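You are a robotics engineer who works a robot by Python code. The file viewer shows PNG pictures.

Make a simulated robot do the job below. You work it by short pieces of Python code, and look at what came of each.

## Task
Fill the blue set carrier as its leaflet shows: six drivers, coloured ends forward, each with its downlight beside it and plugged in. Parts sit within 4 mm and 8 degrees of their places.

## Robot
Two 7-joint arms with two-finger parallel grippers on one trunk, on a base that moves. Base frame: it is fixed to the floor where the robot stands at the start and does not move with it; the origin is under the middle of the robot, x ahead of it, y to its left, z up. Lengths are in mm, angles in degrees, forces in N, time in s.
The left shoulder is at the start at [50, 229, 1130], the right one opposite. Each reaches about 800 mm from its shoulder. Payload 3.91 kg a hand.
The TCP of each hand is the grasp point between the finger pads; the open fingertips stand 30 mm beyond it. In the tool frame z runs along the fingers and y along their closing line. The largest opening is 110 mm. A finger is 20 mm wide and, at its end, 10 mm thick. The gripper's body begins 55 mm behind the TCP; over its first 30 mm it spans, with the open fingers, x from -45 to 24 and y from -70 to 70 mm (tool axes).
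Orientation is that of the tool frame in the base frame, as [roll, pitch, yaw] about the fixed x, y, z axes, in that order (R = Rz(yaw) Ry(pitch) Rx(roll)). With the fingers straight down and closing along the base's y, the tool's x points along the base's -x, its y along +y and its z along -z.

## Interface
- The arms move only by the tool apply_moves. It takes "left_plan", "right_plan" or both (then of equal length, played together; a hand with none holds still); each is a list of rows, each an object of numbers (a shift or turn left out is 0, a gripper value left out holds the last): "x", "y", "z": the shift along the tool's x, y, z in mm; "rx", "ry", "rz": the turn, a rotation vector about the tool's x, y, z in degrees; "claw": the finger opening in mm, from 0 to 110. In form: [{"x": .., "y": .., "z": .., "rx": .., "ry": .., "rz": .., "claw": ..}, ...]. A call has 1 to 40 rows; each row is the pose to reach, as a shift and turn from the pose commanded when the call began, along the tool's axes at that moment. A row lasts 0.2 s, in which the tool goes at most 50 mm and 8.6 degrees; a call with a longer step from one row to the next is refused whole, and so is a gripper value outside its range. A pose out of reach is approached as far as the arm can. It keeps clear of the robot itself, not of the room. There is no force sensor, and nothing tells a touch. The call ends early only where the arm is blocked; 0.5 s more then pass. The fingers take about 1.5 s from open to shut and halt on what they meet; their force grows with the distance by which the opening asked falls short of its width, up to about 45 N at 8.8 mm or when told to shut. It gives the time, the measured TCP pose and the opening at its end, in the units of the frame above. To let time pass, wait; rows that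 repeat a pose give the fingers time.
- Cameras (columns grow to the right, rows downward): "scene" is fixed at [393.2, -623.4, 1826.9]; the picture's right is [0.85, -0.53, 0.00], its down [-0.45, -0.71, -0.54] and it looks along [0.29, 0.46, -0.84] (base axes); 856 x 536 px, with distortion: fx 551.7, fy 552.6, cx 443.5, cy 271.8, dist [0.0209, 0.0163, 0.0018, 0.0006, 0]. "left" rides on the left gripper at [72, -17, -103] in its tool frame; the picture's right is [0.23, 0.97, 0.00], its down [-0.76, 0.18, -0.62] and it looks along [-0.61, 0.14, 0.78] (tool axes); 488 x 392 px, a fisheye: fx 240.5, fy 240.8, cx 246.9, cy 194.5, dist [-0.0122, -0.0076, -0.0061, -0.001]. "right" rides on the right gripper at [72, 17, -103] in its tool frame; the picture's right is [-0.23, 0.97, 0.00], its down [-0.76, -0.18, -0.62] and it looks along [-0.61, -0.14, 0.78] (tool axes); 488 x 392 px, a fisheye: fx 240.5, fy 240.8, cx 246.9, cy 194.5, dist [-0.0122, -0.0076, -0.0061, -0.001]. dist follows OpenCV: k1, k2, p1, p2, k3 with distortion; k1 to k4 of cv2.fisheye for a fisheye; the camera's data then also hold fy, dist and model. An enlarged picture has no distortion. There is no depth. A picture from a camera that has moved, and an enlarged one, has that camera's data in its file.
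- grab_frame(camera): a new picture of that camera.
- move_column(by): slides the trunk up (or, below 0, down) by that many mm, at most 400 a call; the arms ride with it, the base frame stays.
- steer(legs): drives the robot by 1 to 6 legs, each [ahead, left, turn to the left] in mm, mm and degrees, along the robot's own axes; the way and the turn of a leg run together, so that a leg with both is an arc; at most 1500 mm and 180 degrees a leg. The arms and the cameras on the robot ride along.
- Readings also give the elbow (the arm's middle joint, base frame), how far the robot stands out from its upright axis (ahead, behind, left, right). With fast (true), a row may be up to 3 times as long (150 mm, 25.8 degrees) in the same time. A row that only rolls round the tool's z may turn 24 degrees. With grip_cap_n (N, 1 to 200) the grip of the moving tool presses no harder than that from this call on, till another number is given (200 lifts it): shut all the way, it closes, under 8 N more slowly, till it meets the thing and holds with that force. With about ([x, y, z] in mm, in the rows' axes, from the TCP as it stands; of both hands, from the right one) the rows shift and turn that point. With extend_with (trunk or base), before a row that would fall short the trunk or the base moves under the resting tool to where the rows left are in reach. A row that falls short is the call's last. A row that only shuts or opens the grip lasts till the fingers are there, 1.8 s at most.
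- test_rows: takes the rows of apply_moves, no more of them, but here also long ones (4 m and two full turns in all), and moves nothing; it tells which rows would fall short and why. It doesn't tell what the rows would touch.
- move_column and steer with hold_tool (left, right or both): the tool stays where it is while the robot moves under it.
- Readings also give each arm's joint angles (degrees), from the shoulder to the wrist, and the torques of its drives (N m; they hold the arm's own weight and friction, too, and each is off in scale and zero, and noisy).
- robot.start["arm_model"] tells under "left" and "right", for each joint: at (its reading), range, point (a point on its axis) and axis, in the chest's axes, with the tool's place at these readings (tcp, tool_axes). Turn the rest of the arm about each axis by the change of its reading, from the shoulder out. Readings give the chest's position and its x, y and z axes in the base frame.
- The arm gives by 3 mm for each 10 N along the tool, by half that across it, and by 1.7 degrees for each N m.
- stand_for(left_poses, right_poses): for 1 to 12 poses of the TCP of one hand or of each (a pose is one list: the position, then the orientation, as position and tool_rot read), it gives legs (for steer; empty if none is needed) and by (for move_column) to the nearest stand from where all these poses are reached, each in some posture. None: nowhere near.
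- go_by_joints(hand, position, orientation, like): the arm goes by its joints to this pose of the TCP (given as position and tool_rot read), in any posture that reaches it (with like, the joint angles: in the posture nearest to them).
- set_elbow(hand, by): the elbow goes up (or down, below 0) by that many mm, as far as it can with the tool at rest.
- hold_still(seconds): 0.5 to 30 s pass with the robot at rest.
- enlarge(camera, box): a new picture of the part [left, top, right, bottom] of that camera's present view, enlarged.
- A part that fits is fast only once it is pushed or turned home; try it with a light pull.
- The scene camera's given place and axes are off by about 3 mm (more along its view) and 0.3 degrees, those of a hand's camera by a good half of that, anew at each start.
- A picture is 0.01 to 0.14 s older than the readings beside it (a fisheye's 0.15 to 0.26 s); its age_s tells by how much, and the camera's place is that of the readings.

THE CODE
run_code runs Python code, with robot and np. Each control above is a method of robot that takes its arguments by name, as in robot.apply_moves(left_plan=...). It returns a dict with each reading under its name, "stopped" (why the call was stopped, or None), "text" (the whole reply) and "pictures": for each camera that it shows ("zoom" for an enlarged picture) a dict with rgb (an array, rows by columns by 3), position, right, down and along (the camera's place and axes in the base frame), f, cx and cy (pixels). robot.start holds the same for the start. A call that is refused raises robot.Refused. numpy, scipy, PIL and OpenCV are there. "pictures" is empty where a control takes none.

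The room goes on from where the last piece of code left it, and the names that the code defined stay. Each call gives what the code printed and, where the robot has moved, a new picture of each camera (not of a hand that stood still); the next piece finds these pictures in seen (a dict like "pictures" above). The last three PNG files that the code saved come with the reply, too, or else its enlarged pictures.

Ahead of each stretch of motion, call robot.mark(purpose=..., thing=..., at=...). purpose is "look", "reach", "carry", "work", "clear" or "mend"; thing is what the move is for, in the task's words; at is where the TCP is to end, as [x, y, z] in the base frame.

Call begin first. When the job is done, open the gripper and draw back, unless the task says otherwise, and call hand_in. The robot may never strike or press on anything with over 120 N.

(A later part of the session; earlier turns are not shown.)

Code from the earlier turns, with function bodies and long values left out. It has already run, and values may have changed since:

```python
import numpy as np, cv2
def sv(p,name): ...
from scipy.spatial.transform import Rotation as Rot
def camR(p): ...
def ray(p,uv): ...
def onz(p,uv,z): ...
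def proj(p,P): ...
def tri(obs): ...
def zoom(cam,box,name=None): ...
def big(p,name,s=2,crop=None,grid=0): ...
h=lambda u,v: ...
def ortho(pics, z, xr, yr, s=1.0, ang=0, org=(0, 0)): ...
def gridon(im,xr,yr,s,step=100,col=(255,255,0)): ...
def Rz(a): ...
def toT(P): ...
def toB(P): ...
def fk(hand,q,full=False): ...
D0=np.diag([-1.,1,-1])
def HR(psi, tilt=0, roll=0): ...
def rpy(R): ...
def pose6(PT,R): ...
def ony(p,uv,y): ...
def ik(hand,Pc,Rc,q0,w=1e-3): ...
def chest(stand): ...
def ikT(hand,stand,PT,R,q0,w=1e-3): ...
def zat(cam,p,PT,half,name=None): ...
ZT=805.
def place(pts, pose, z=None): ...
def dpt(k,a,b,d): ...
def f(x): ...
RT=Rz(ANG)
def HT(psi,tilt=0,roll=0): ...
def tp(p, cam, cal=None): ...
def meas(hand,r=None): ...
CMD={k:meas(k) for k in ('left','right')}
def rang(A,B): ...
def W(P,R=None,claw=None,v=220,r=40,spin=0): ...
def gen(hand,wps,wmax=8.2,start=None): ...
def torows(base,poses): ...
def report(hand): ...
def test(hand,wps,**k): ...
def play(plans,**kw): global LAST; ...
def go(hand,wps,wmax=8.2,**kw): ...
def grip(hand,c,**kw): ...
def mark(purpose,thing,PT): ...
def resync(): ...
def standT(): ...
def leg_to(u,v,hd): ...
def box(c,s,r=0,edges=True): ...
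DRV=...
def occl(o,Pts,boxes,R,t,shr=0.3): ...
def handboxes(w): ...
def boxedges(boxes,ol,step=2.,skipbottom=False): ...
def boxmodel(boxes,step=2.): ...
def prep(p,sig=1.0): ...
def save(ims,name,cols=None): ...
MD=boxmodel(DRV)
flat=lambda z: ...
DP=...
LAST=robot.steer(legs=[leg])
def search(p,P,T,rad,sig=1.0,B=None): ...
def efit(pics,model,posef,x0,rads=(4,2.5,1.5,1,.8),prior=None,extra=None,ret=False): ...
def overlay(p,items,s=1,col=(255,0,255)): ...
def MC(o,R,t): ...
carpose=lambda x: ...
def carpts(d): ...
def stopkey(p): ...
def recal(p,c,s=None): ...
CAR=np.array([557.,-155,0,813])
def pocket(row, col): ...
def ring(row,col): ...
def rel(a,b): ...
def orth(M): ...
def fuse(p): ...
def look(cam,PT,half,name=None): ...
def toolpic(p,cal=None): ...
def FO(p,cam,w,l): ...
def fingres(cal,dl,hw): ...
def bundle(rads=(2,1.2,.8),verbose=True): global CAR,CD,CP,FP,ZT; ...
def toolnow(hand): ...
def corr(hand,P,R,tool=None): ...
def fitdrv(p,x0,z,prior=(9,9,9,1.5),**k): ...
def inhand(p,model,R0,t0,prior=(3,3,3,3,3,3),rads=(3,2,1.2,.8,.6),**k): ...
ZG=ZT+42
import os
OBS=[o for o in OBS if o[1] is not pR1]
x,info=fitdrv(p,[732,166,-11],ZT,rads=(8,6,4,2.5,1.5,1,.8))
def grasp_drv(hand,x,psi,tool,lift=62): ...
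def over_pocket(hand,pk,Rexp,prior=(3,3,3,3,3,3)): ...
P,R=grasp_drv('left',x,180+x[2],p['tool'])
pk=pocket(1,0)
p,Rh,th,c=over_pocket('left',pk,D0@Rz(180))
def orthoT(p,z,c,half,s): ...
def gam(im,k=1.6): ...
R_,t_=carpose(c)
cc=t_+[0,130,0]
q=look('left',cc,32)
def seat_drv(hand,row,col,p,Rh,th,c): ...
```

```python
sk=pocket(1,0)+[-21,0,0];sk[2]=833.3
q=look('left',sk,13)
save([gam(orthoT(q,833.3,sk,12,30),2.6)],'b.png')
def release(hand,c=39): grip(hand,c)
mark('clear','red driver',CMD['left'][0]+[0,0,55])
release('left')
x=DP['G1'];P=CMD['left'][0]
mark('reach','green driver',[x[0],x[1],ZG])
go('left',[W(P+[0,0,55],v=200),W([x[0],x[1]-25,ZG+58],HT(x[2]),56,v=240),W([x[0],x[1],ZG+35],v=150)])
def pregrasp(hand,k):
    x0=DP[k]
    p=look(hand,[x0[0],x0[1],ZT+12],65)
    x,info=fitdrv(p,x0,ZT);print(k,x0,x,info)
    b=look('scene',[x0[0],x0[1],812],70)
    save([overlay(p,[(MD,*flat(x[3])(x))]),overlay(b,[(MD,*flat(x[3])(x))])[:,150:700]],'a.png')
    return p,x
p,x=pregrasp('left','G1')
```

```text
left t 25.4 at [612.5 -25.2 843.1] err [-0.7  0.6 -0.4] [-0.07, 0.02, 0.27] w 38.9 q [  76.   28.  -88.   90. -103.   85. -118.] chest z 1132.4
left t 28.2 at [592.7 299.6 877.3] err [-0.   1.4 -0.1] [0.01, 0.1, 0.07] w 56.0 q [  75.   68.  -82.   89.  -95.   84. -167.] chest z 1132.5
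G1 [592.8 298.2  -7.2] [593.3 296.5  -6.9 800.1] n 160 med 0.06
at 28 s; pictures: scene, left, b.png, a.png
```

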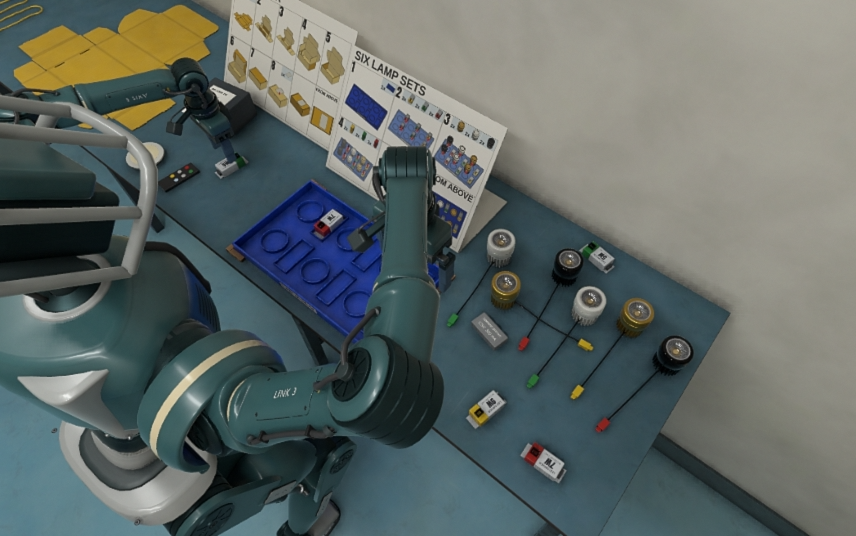

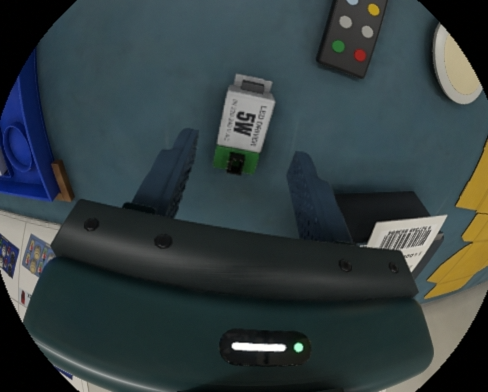

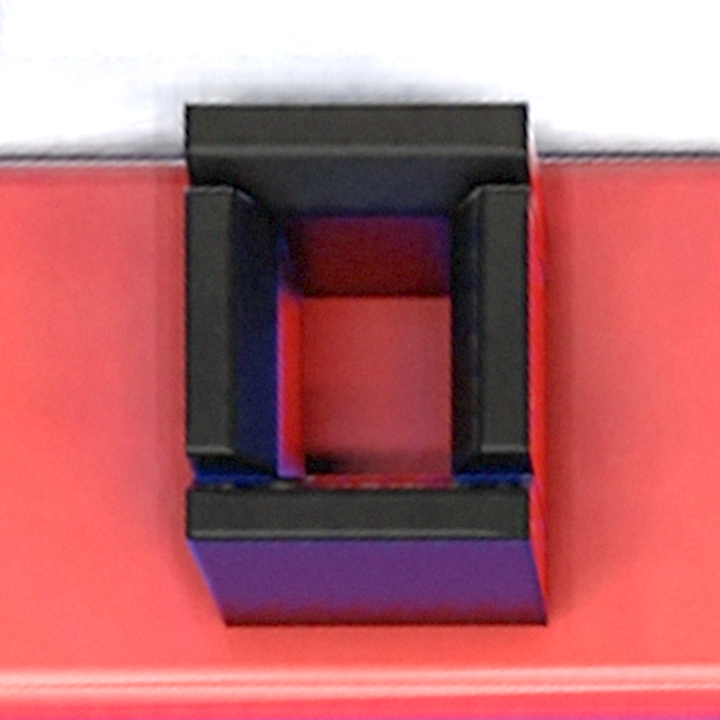

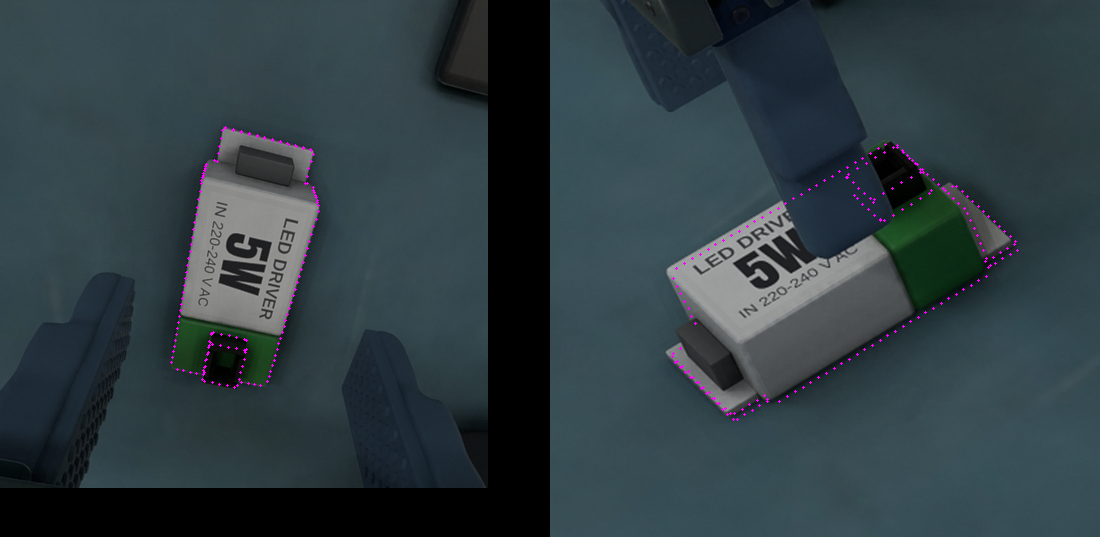

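```python
P,R=grasp_drv('left',x,x[2],p['tool'])
pk=pocket(0,1)
mark('carry','green driver',[pk[0],pk[1],ZG+3])
go('left',[W(P+[0,-5,62],HT(x[2]+8),v=200),W([pk[0]+5,pk[1]+20,ZG+62],HT(172),spin=1),W([pk[0],pk[1],ZG+22],HT(180),v=150)])
p,Rh,th,c=over_pocket('left',pk,D0)
```

```text
left t 29.2 at [592.9 295.4 842.6] err [ 0.  -0.3  0.9] [0.24, -0.07, 0.24] w 47.9 q [  74.   67.  -86.   88.  -96.   78. -166.] chest z 1131.1
left t 30.5 at [592.8 295.3 842.6] err [-0.  -0.4  0.9] [0.24, -0.07, 0.24] w 32.0 q [  74.   67.  -86.   88.  -96.   78. -166.] chest z 1131.1
left t 36.1 at [ 504.6 -155.4  864.4] err [1.  0.2 0. ] [-0.0, 0.0, -0.1] w 32.0 q [  73.   11.  -86.  101. -106.   94.   88.] chest z 1128.2
in hand t [-0.7 -0.4 41.9] rot [ 0.4  0.1 -0.1] n 136 med 0.06
carrier [ 560.3 -155.5   -0.1  809.9] n 65 med 0.07
at 36 s; pictures: scene, left, a.png
```

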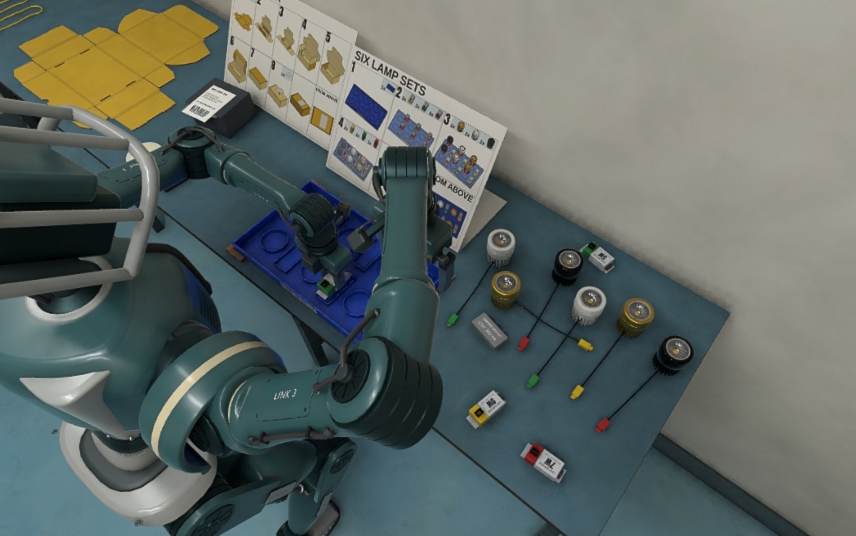

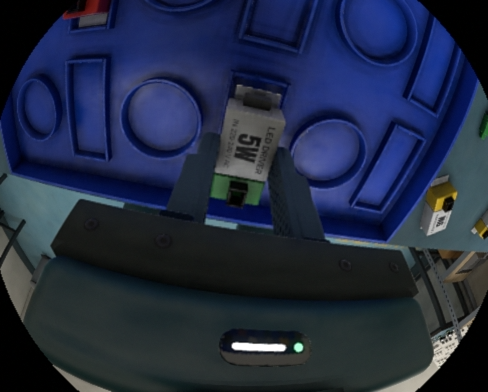

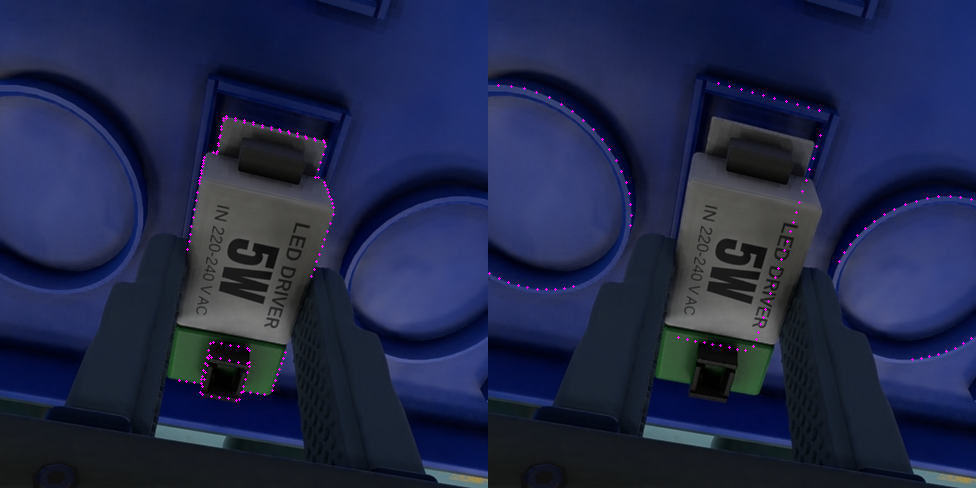

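```python
def seat_drv(hand,row,col,p,Rh,th,c):
    Rc,tc=carpose(c);tgt=tc+Rc@[(row-.5)*110,(1-col)*130,0];tgt[2]=(c[3]+CAR[3])/2-7.6
    Rt=Rc@Rz(180)@Rh.T;Pt=tgt-Rt@th
    P,R=corr(hand,Pt,Rt,p['tool'])
    go(hand,[W(P+[0,0,12],R,v=60),W(P,R,v=40)])
    q=look(hand,tgt+[0,0,12],58)
    Rh2,th2,im=inhand(q,MD,Rh,th,extra=None)
    Pq,Rq=q['tool'];Rd,td=Rq@Rh2,Pq+Rq@th2
    c2,info=efit([q],MC,carpose,c,prior=[5,5,.3,.5],rads=(2,1.2,.8),extra=[(DRV,Rd,td)])
    Rc,tc=carpose(c2);e=td-(tc+Rc@[(row-.5)*110,(1-col)*130,-8])
    print('carrier',c2,info,'driver off',e,np.degrees(Rot.from_matrix(Rd@Rz(180)).as_rotvec()))
    save([im,gam(q['rgb'])],'a.png')
    return e
e=seat_drv('left',0,1,p,Rh,th,c)
```

```text
left t 37.2 at [ 506.  -156.2  845.8] err [ 1.1 -0.1  1.5] [-0.05, -0.08, 0.0] w 32.0 q [  72.   11.  -87.  100. -108.   91.   87.] chest z 1128.2
in hand t [-0.5 -0.4 41.9] rot [-0.2  0.4 -0.1] n 136 med 0.07
carrier [ 559.8 -155.6   -0.   811. ] n 53 med 0.06 driver off [ 0.5 -0.6  1.2] [-0.3 -0.4  0. ]
at 37 s; pictures: scene, left, a.png
```

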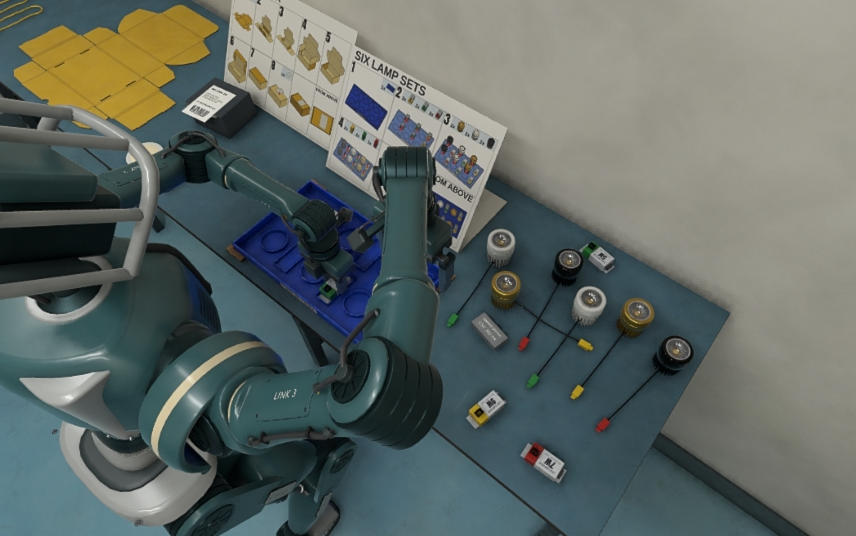

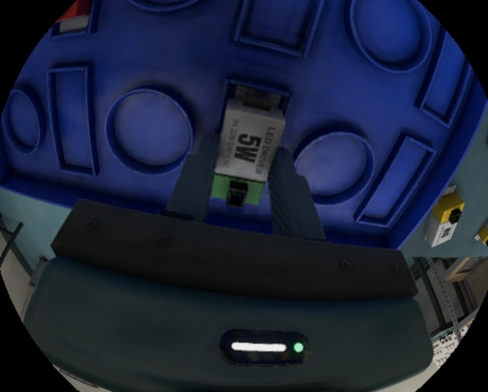

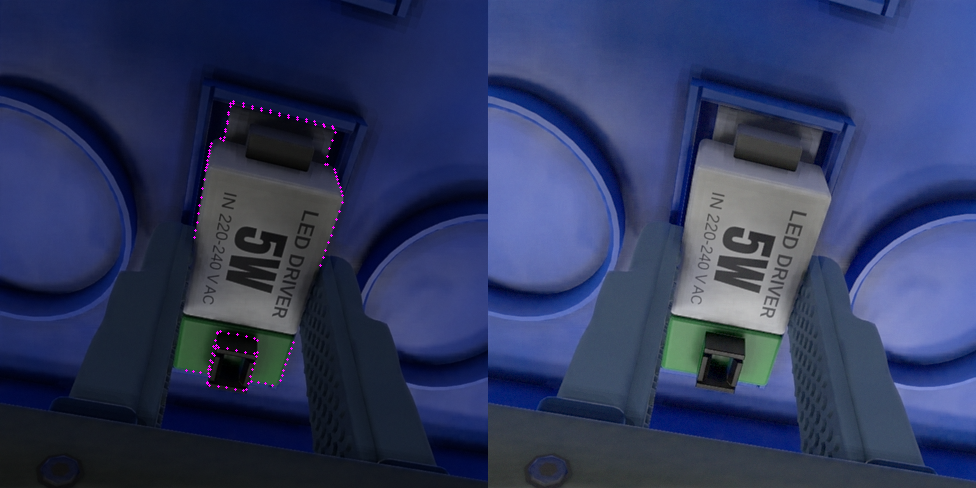

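```python
wp=[]
for k,psi,(row,col) in [('Y2',DP['Y2'][2]-180,(1,2)),('Y1',DP['Y1'][2]-180,(0,2)),('R2',DP['R2'][2]-180,(0,0))]:
    x=DP[k];pk=pocket(row,col)
    wp+=[W([x[0],x[1],ZG+62],HT(psi)),W([x[0],x[1],ZG]),W([x[0],x[1],ZG+62]),W([pk[0],pk[1],ZG+62],HT(0)),W([pk[0],pk[1],ZG]),W([pk[0],pk[1],ZG+62])]
_c=dict(CMD)
P=CMD['left'][0]
wl=[W(P+[0,0,60]),W([440,210,990],HT(225))]
test('left',wl)
poses=gen('right',wp);print(len(poses))
print(robot.test_rows(right_plan=torows(CMD['right'],poses[2::3][:40]))['text'])
```

```text
12 rows: every row is in reach
96
right hand would fall short: row 6, 7, 30, 31, 32 (row 6: joint 1, 2 at its end (1 is at the shoulder); short by 30.0 mm and 1.0 degrees; the last pose is in reach with the trunk moved by -200.0 mm; with extend_with the robot looks for a place from which the rows are in reach)
at 37 s; pictures: scene
```

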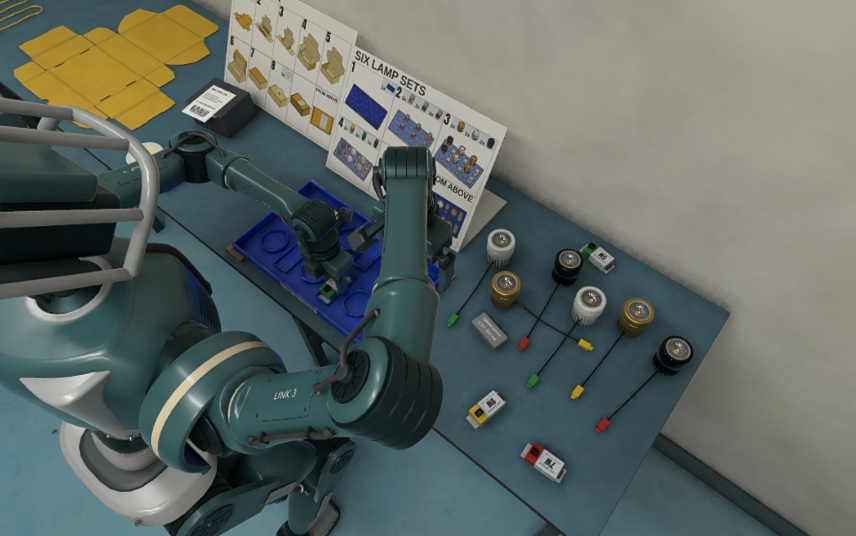

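```python
st=standT();q0=np.array(LAST['right_joint angles'])
x=DP['Y2']
for qq in ([75,60,-85,100,-95,85,-160],[40,70,-55,100,-95,85,-160]):
    q1,e=ikT('right',st,[x[0],x[1],960],HT(x[2]-180)@np.eye(3) if 0 else RT@HT(x[2]-180),qq,w=.01);print(q1,e)
    c_,Rc_=chest(st)
    for t in np.linspace(0,1,6):
        P,R,pts=fk('right',q0+(q1-q0)*t,True);print('  ',toT(c_+Rc_@P),toT(Rc_@R[:,2]),toT(c_+Rc_@pts[3]))
```

```text
[  82.1   89.5  -78.   112.2  -88.5   93.9 -145.5] 0.001140283603311359
   [ 517.4 -384.9 1118.7] [-0. -0. -1.] [ 279.1 -565.9 1336.9]
   [ 499.4 -502.3 1126.2] [ 0.1 -0.  -1. ] [ 203.8 -604.3 1314.7]
   [ 468.1 -578.4 1095.7] [ 0.1 -0.  -1. ] [ 154.9 -634.7 1263.9]
   [ 453.9 -605.4 1041.1] [ 0.1  0.  -1. ] [ 142.2 -655.4 1203.1]
   [ 464.7 -594.2  989.6] [ 0.   0.1 -1. ] [ 163.8 -665.8 1152.8]
   [ 491.  -567.4  960. ] [-0.  0. -1.] [ 207.8 -666.4 1129.4]
[  49.7   89.3  -45.3  112.2  -88.7   94.2 -145.5] 0.0009686004970064775
   [ 517.4 -384.9 1118.7] [-0. -0. -1.] [ 279.1 -565.9 1336.9]
   [ 508.2 -481.  1118.9] [ 0.1 -0.  -1. ] [ 224.2 -603.  1313. ]
   [ 487.8 -550.  1094. ] [ 0.1 -0.  -1. ] [ 185.9 -632.6 1270.9]
   [ 473.6 -585.2 1050. ] [ 0.1 -0.  -1. ] [ 170.  -653.5 1219.1]
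   [ 474.7 -588.3 1000.7] [ 0.  0. -1.] [ 178.2 -664.8 1168. ]
   [ 491.  -567.4  960. ] [-0.  0. -1.] [ 207.9 -666.4 1127.5]
at 37 s; pictures: none, as the robot has not moved
```

```python
mark('clear','green driver',[440,210,990])
release('left')
go('left',wl)
x=DP['Y2']
def byjoints(hand,PT,R,like):
    global LAST
    LAST=robot.go_by_joints(hand=hand,position=[float(v) for v in toB(PT)],orientation=[float(v) for v in rpy(RT@R)],like=[float(v) for v in like])
    CMD[hand]=(np.array(PT,float),R);report(hand)
    if LAST['stopped']: print(LAST['text']);raise RuntimeError
mark('reach','yellow driver',[x[0],x[1],ZG])
q1,e=ikT('right',standT(),[x[0],x[1],950],RT@HT(x[2]-180),[70,80,-72,108,-92,88,-150],w=.01)
byjoints('right',[x[0],x[1],950],HT(x[2]-180),q1)
go('right',[W([x[0],x[1],ZG+35],None,56,v=150)])
p,x=pregrasp('right','Y2')
```

```text
left t 37.8 at [ 505.4 -155.7  845.3] err [0.5 0.3 1. ] [-0.05, 0.02, 0.0] w 39.0 q [  71.   11.  -87.  100. -108.   91.   87.] chest z 1128.1
left t 40.7 at [439.9 210.7 989.4] err [-0.1  0.7 -0.6] [-0.07, -0.07, 0.0] w 39.0 q [ 75.  86. -63. 132. -83. 100.  91.] chest z 1128.1
right t 44.4 at [ 491.  -567.8  949.8] err [ 0.  -0.4 -0.2] [0.1, -0.02, -0.06] w 110.0 q [  53.   89.  -51.  112.  -89.   93. -146.] chest z 1127.6
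right t 46.0 at [ 491.  -566.4  875.1] err [ 0.1  0.9 -2.3] [0.04, 0.2, 0.14] w 56.3 q [  46.   88.  -56.  111.  -95.   81. -146.] chest z 1127.6
Y2 [ 491.  -567.4  168.6] [ 491.1 -566.4  168.5  798.2] n 170 med 0.04
at 46 s; pictures: scene, right, left, a.png
```

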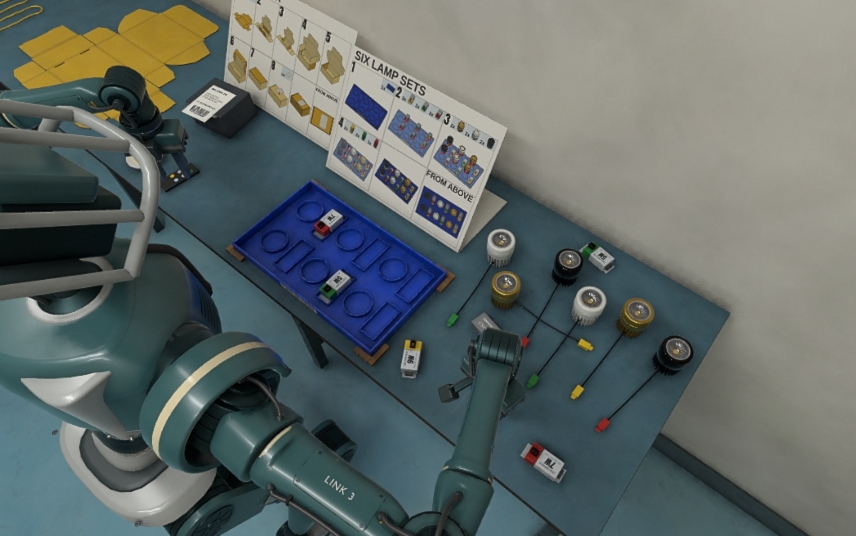

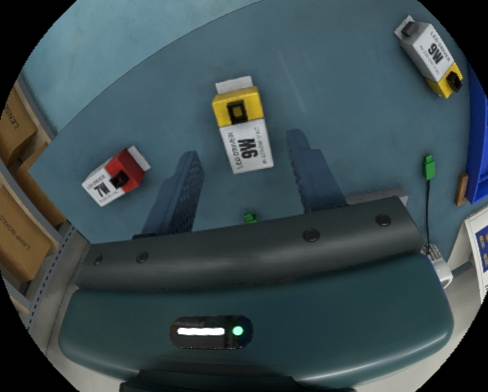

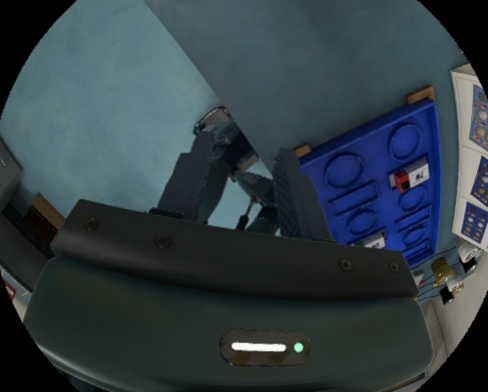

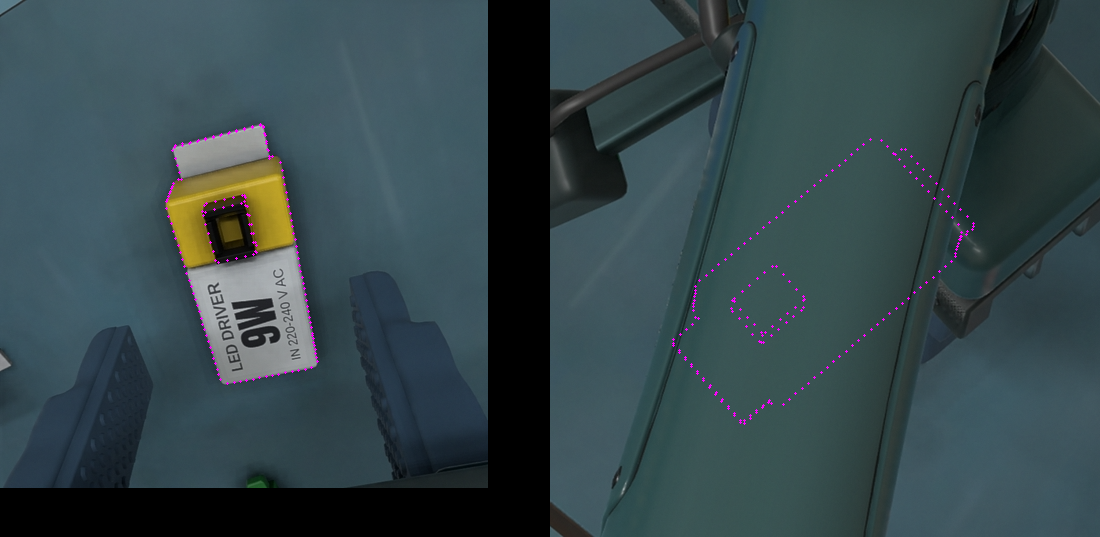

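```python
poses=gen('right',wp[1:]);t=robot.test_rows(right_plan=torows(CMD['right'],poses[2::3][:40]))['text'];print(t)
assert 'every row' in t
OBS.append(('Y2',p))
P,R=grasp_drv('right',x,x[2]-180,p['tool'])
pk=pocket(1,2)
mark('carry','yellow driver',[pk[0],pk[1],ZG+3])
go('right',[W(P+[3,5,62],R,v=200),W([pk[0]-6,pk[1]-12,ZG+62],HT(0)),W([pk[0],pk[1],ZG+22],HT(0),v=150)])
p,Rh,th,c=over_pocket('right',pk,D0@Rz(180))
```

```text
every row is in reach
right t 47.0 at [ 491.9 -567.   841.8] err [ 1.3 -0.3 -0.6] [0.1, 0.07, 0.17] w 47.9 q [  43.   87.  -59.  110.  -98.   76. -145.] chest z 1127.6
right t 48.1 at [ 491.9 -566.7  842.6] err [ 1.3 -0.   0.2] [0.22, 0.15, 0.17] w 32.2 q [  43.   87.  -59.  110.  -98.   76. -145.] chest z 1127.6
right t 50.8 at [ 612.9 -286.6  862.8] err [-0.7 -0.9 -1.6] [-0.1, -0.2, -0.1] w 32.1 q [  64.   35.  -68.   95. -111.   98. -125.] chest z 1128.2
in hand t [ 0.   0.1 41.8] rot [-0.2  0.4  0. ] n 128 med 0.05
carrier [ 558.7 -155.6   -0.2  810.3] n 43 med 0.02
at 51 s; pictures: scene, right, a.png
```

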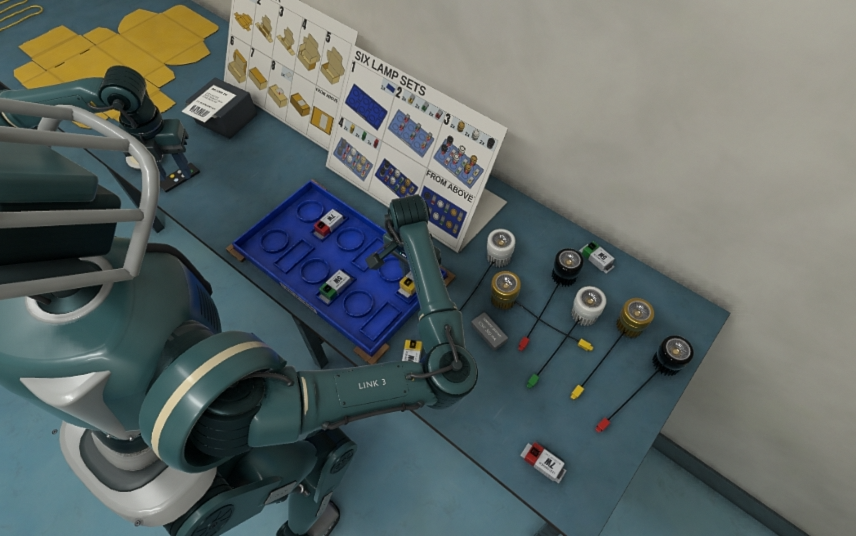

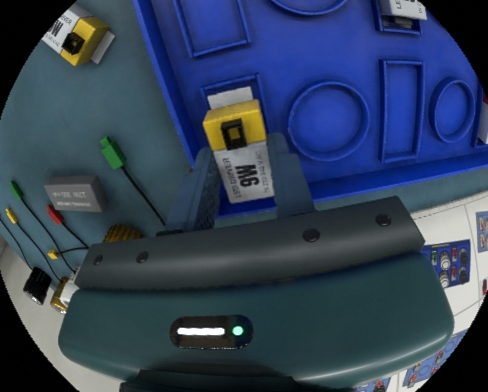

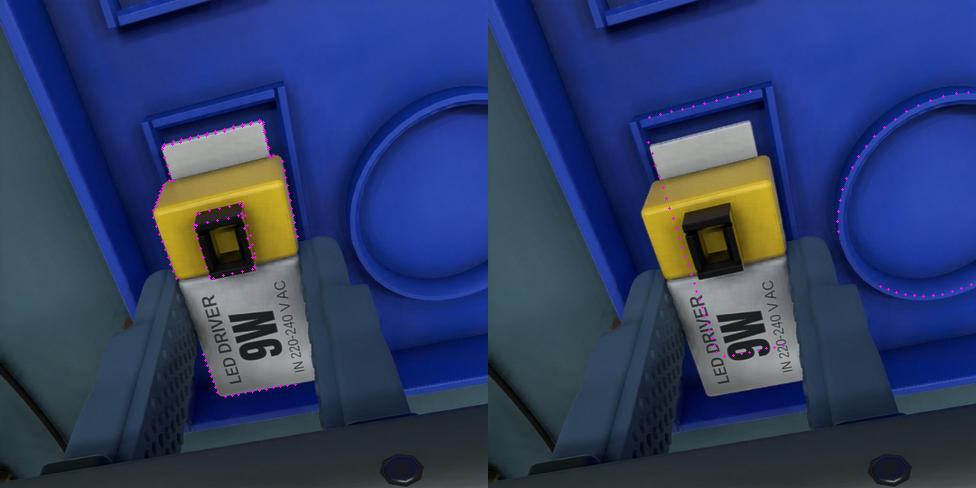

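```python
e=seat_drv('right',1,2,p,Rh,th,c)
assert np.abs(e[:2]).max()<1.6 and e[2]<2.5
os.rename('a.png','b.png')
mark('clear','yellow driver',CMD['right'][0]+[0,0,55])
release('right')
x=DP['Y1'];P=CMD['right'][0]
mark('reach','yellow driver',[x[0],x[1],ZG])
go('right',[W(P+[0,0,55],v=200),W([x[0]+8,x[1]+5,ZG+58],HT(x[2]-172),52,v=240,spin=-1),W([x[0],x[1],ZG+35],HT(x[2]-180),v=150)])
p,x=pregrasp('right','Y1')
```

```text
right t 51.7 at [ 614.  -287.1  845.2] err [ 0.8 -1.8 -0.4] [-0.0, 0.05, -0.03] w 32.1 q [  63.   35.  -69.   94. -112.   96. -126.] chest z 1128.2
in hand t [-0.1  0.1 42. ] rot [-0.  -0.1 -0. ] n 129 med 0.03
carrier [ 558.3 -156.8   -0.1  807.4] n 42 med 0.04 driver off [0.8 0.1 4.9] [ 0.1  0.1 -0.1]
Traceback (most recent call last):
  File "code46", line 3, in <module>
    assert np.abs(e[:2]).max()<1.6 and e[2]<2.5
           ^^^^^^^^^^^^^^^^^^^^^^^^^^^^^^^^^^^^
AssertionError
at 52 s; pictures: scene, right, a.png
```

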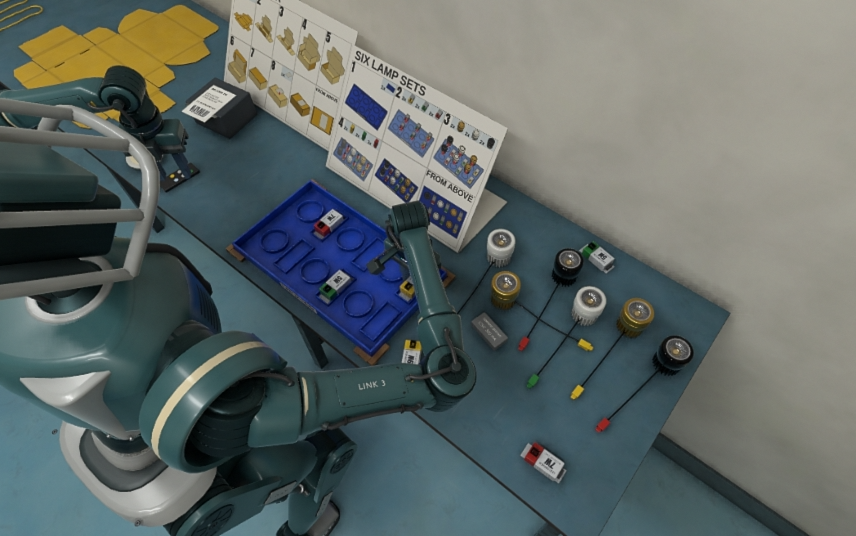

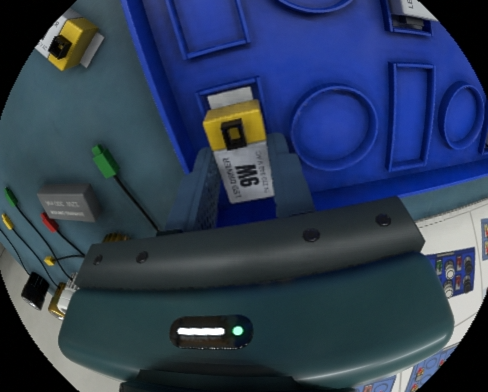

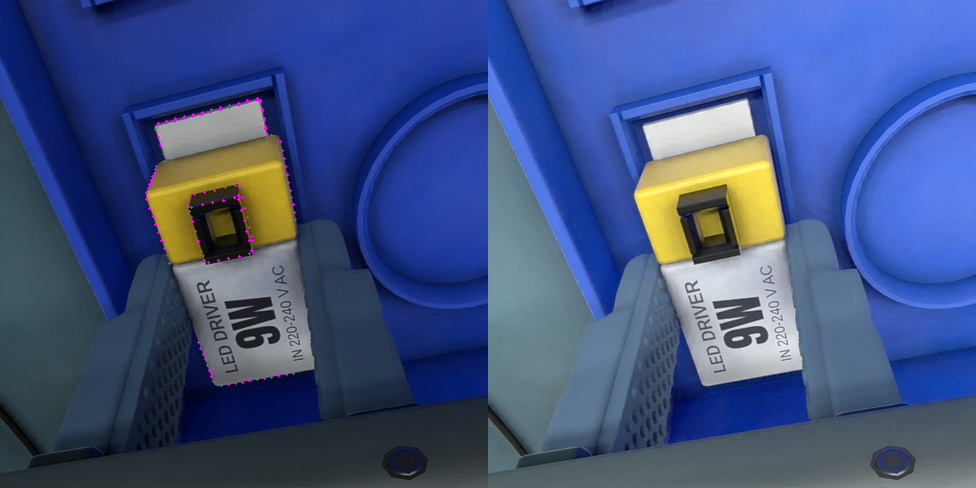

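```python
q=look('right',pocket(1,2)+[-40,50,0],110);q2=look('right',pocket(1,2),58)
Pq,Rq=q['tool'];Rd,td=Rq@Rh,Pq+Rq@th
c2,info=efit([q,q2],MC,carpose,CAR,prior=[5,5,.3,1],rads=(3,2,1.2,.8),extra=[(DRV,Rd,td)])
Rc,tc=carpose(c2);print(c2,info,td,td-(tc+Rc@[55,-130,-8]))
cc=pocket(1,2)+[-45,0,0]
q3=look('right',cc,34)
save([overlay(q,[(MC,*carpose(c2))]),gam(orthoT(q3,811.3,cc,30,8))],'a.png')
```

```text
[ 556.9 -156.4   -0.   813.4] n 211 med 0.36 [ 613.8 -286.7  804.5] [ 2.  -0.3 -1. ]
at 52 s; pictures: a.png
```

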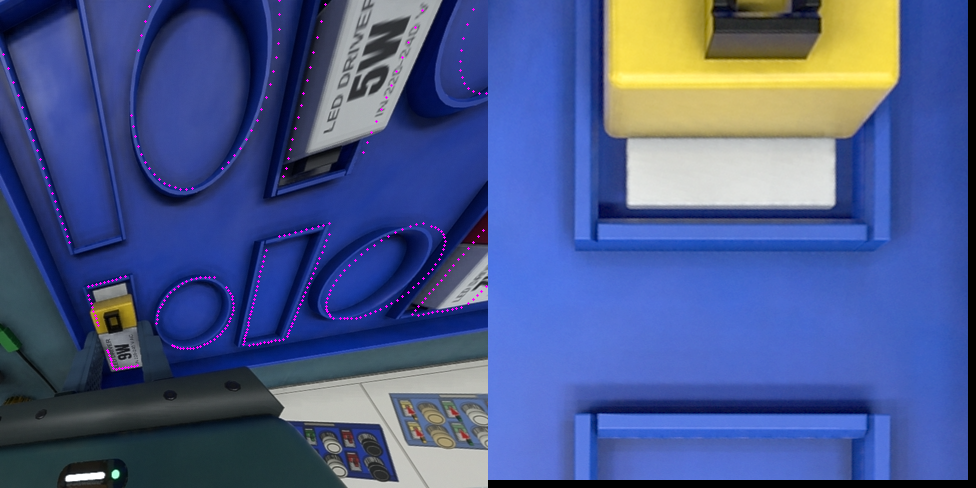

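```python
def wait(t=.5):
    global LAST
    LAST=robot.hold_still(seconds=t)
wait()
q2=look('right',pocket(1,2),58)
Pq,Rq=q2['tool'];Rd,td=Rq@Rh,Pq+Rq@th
c2,info=efit([q2],MC,carpose,CAR,prior=[5,5,.3,2],rads=(3,2,1.2,.8),extra=[(DRV,Rd,td)])
Rc,tc=carpose(c2);print(c2,info,td,td-(tc+Rc@[55,-130,-8]))
q3=look('right',cc,34)
save([overlay(q2,[(MC,*carpose(c2))]),gam(orthoT(q3,811.3,cc,30,8))],'a.png')
```

```text
[ 559.  -156.5   -0.3  811.3] n 39 med 0.05 [ 613.8 -286.8  804.4] [ 0.5 -0.   1.1]
at 52 s; pictures: scene, a.png
```

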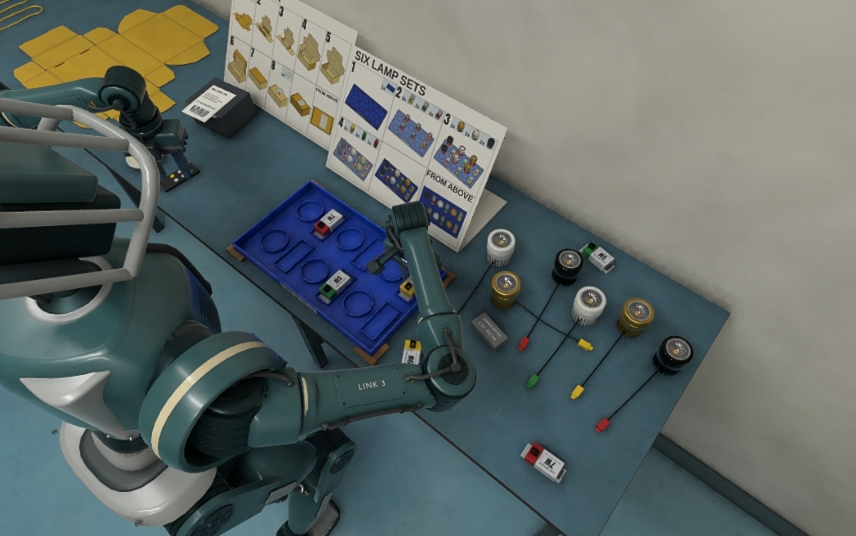

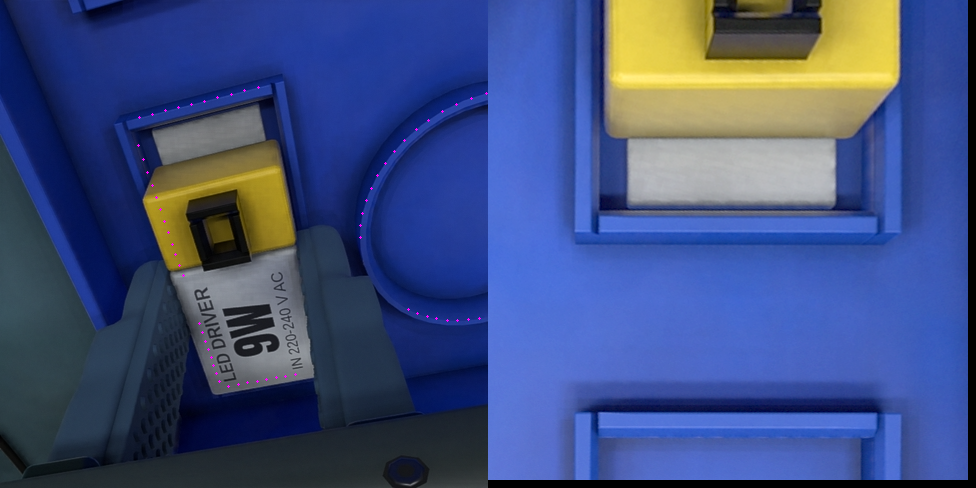

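```python
def ease(poses,start):
    a=poses[-2] if len(poses)>1 else (*start,poses[-1][2]);b=poses[-1]
    rv=Rot.from_matrix(a[1]@b[1].T).as_rotvec();d=a[0]-b[0];n=max(np.linalg.norm(d),1e-6)
    fr=[min(.15,.5/n),min(.02,.08/n)]
    return poses[:-1]+[(b[0]+d*f,Rot.from_rotvec(rv*f).as_matrix()@b[1],b[2]) for f in fr]+[b]
def go(hand,wps,wmax=8.2,settle=True,**kw):
    ps=gen(hand,wps,wmax)
    return play({hand:ease(ps,CMD[hand]) if settle else ps},**kw)
def grasp_drv(hand,x,psi,tool,lift=62):
    P,R=corr(hand,[x[0],x[1],(x[3]+ZT)/2+42],HT(psi),tool)
    go(hand,[W(P,R,48,v=120)],settle=False)
    grip(hand,0,grip_cap_n=25)
    assert 28<LAST[hand+'_width']<36,'no grip'
    return P,R
OBS=OBS[:-1]
mark('clear','yellow driver',CMD['right'][0]+[0,0,55])
release('right')
x=DP['Y1'];P=CMD['right'][0]
mark('reach','yellow driver',[x[0],x[1],ZG])
go('right',[W(P+[0,0,55],v=200),W([x[0]+8,x[1]+5,ZG+58],HT(x[2]-172),52,v=240,spin=-1),W([x[0],x[1],ZG+35],HT(x[2]-180),v=150)])
p,x=pregrasp('right','Y1')
```

```text
right t 52.8 at [ 614.6 -285.6  845.8] err [ 1.4 -0.2  0.2] [-0.0, 0.05, -0.03] w 38.9 q [  63.   35.  -69.   94. -112.   96. -126.] chest z 1128.1
right t 57.7 at [ 481.2 -390.5  877.5] err [-0.3 -1.2  0.1] [0.07, 0.27, -0.07] w 51.8 q [  47.   64.  -54.  127. -106.   97.   25.] chest z 1126.8
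Y1 [ 481.5 -389.3   31.2] [ 481.8 -388.8   30.8  800.5] n 170 med 0.07
at 58 s; pictures: scene, right, a.png
```

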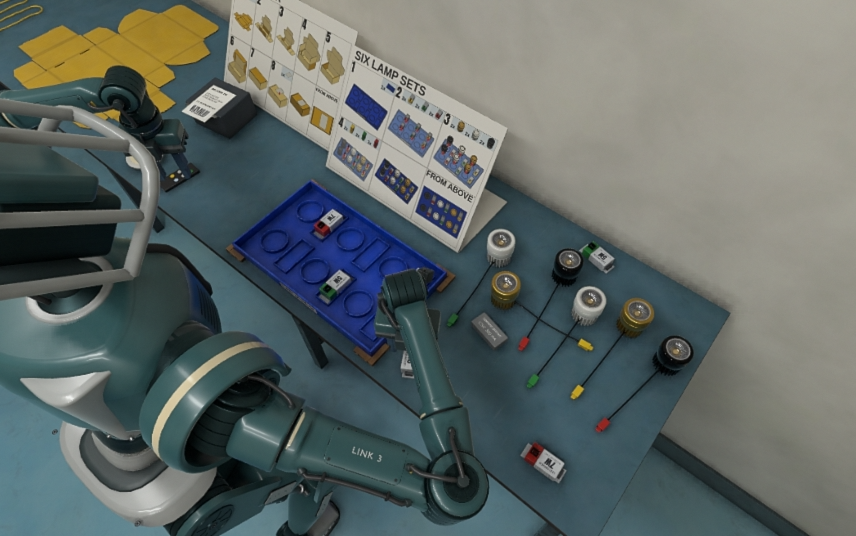

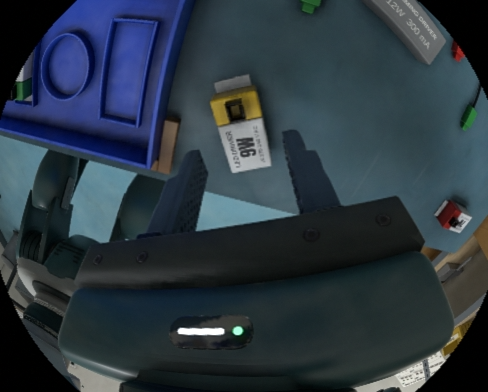

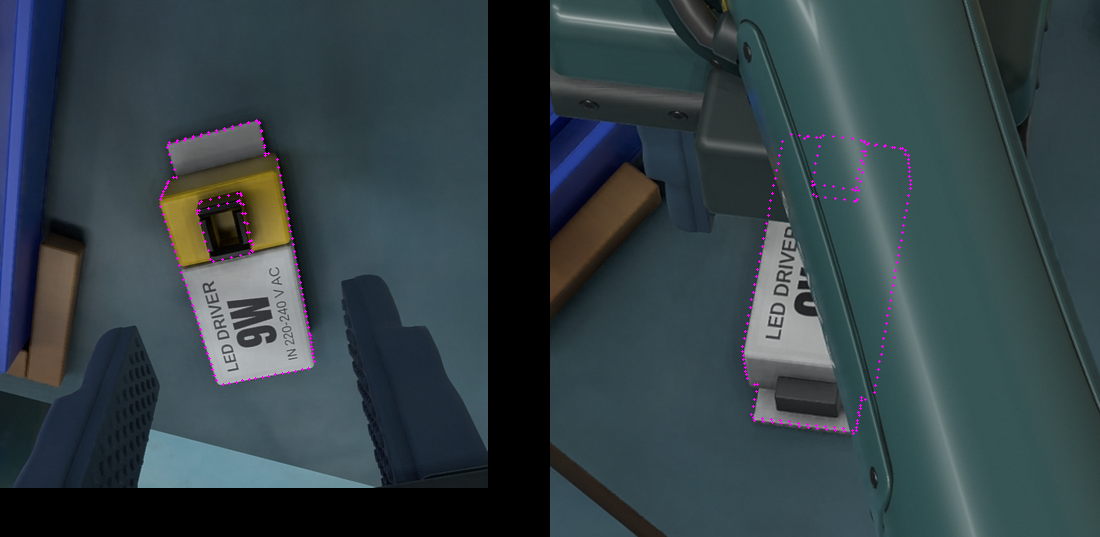

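```python
OBS.append(('Y1',p))
P,R=grasp_drv('right',x,x[2]-180,p['tool'])
pk=pocket(0,2)
mark('carry','yellow driver',[pk[0],pk[1],ZG+3])
go('right',[W(P+[0,0,62],HT(x[2]-168),v=200),W([pk[0]-2,pk[1]-8,ZG+62],HT(-10),spin=1),W([pk[0],pk[1],ZG+22],HT(0),v=150)])
p,Rh,th,c=over_pocket('right',pk,D0@Rz(180))
```

```text
right t 58.6 at [ 481.7 -389.7  840. ] err [-0.3 -1.4 -1.2] [0.05, 0.04, 0.08] w 48.6 q [  43.   64.  -57.  125. -112.   92.   25.] chest z 1126.8
right t 60.0 at [ 482.  -389.6  842.6] err [ 0.  -1.3  1.4] [0.05, 0.04, 0.08] w 32.1 q [  43.   64.  -57.  125. -111.   92.   25.] chest z 1126.8
right t 64.5 at [ 504.1 -285.9  864.6] err [ 0.5 -0.3  0.2] [-0.1, 0.0, -0.2] w 32.1 q [  59.   45.  -70.  121. -110.   99. -109.] chest z 1126.8
in hand t [ 0.7  0.1 41.3] rot [-0.1 -0.1 -0.1] n 130 med 0.05
carrier [ 558.4 -155.3    0.   811.6] n 49 med 0.02
at 65 s; pictures: scene, right, a.png
```

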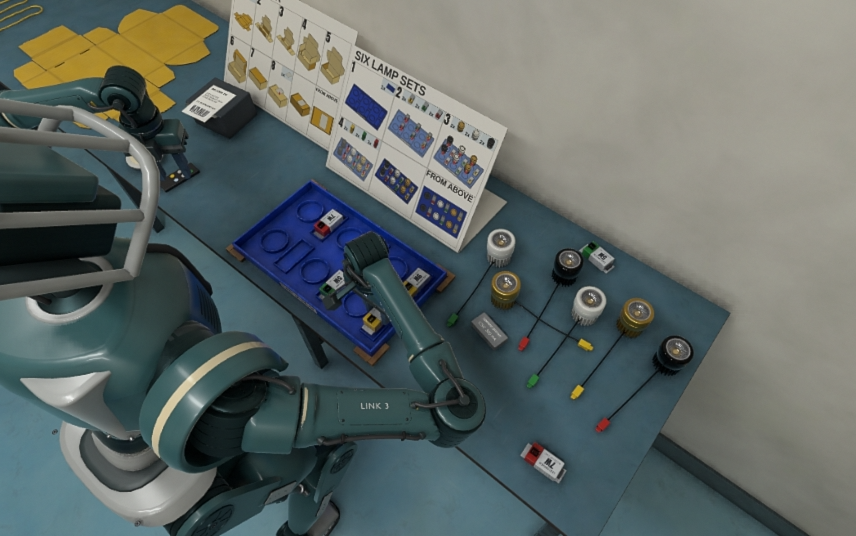

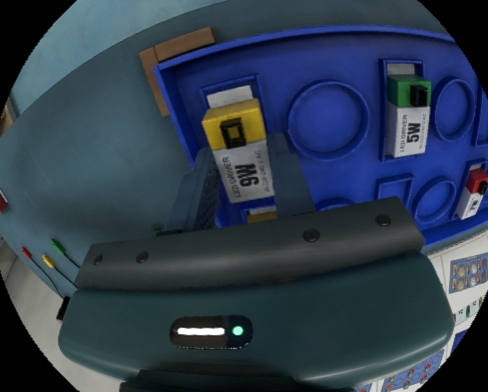

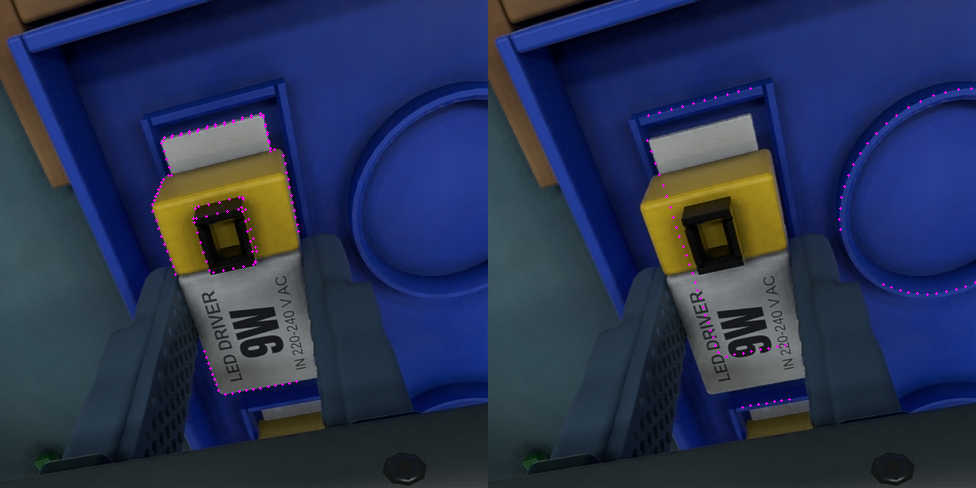

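```python
e=seat_drv('right',0,2,p,Rh,th,c)
assert np.abs(e[:2]).max()<1.6 and e[2]<2.5
os.rename('a.png','b.png')
mark('clear','yellow driver',CMD['right'][0]+[0,0,55])
release('right')
x=DP['R2'];P=CMD['right'][0]
mark('reach','red driver',[x[0],x[1],ZG])
go('right',[W(P+[0,0,55],v=200),W([x[0]+2,x[1]+20,ZG+58],HT(x[2]-180),54,v=240),W([x[0],x[1],ZG+35],v=150)])
p,x=pregrasp('right','R2')
```

```text
right t 65.8 at [ 504.4 -284.3  845.6] err [0.1 1.2 0.6] [-0.15, 0.03, 0.2] w 32.1 q [  58.   45.  -71.  119. -112.   97. -110.] chest z 1126.9
in hand t [ 0.3  0.  41.8] rot [-0.1 -0.3  0. ] n 128 med 0.04
carrier [ 558.5 -155.3   -0.3  812. ] n 39 med 0.05 driver off [ 0.7 -0.2  0.8] [ 0.1 -0.3  0.4]
right t 66.4 at [ 504.4 -284.4  845.4] err [0.1 1.1 0.4] [-0.05, 0.13, 0.2] w 39.2 q [  58.   45.  -71.  119. -112.   97. -110.] chest z 1126.8
right t 70.3 at [ 476.9 -703.3  877.2] err [ 0.   0.4 -0.2] [0.2, -0.09, 0.16] w 54.0 q [ 46.  94. -60.  90. -87.  76. -96.] chest z 1126.8
R2 [ 476.9 -703.7   91.8] [ 478.2 -701.6   91.9  800.3] n 170 med 0.08
at 70 s; pictures: scene, right, b.png, a.png
```

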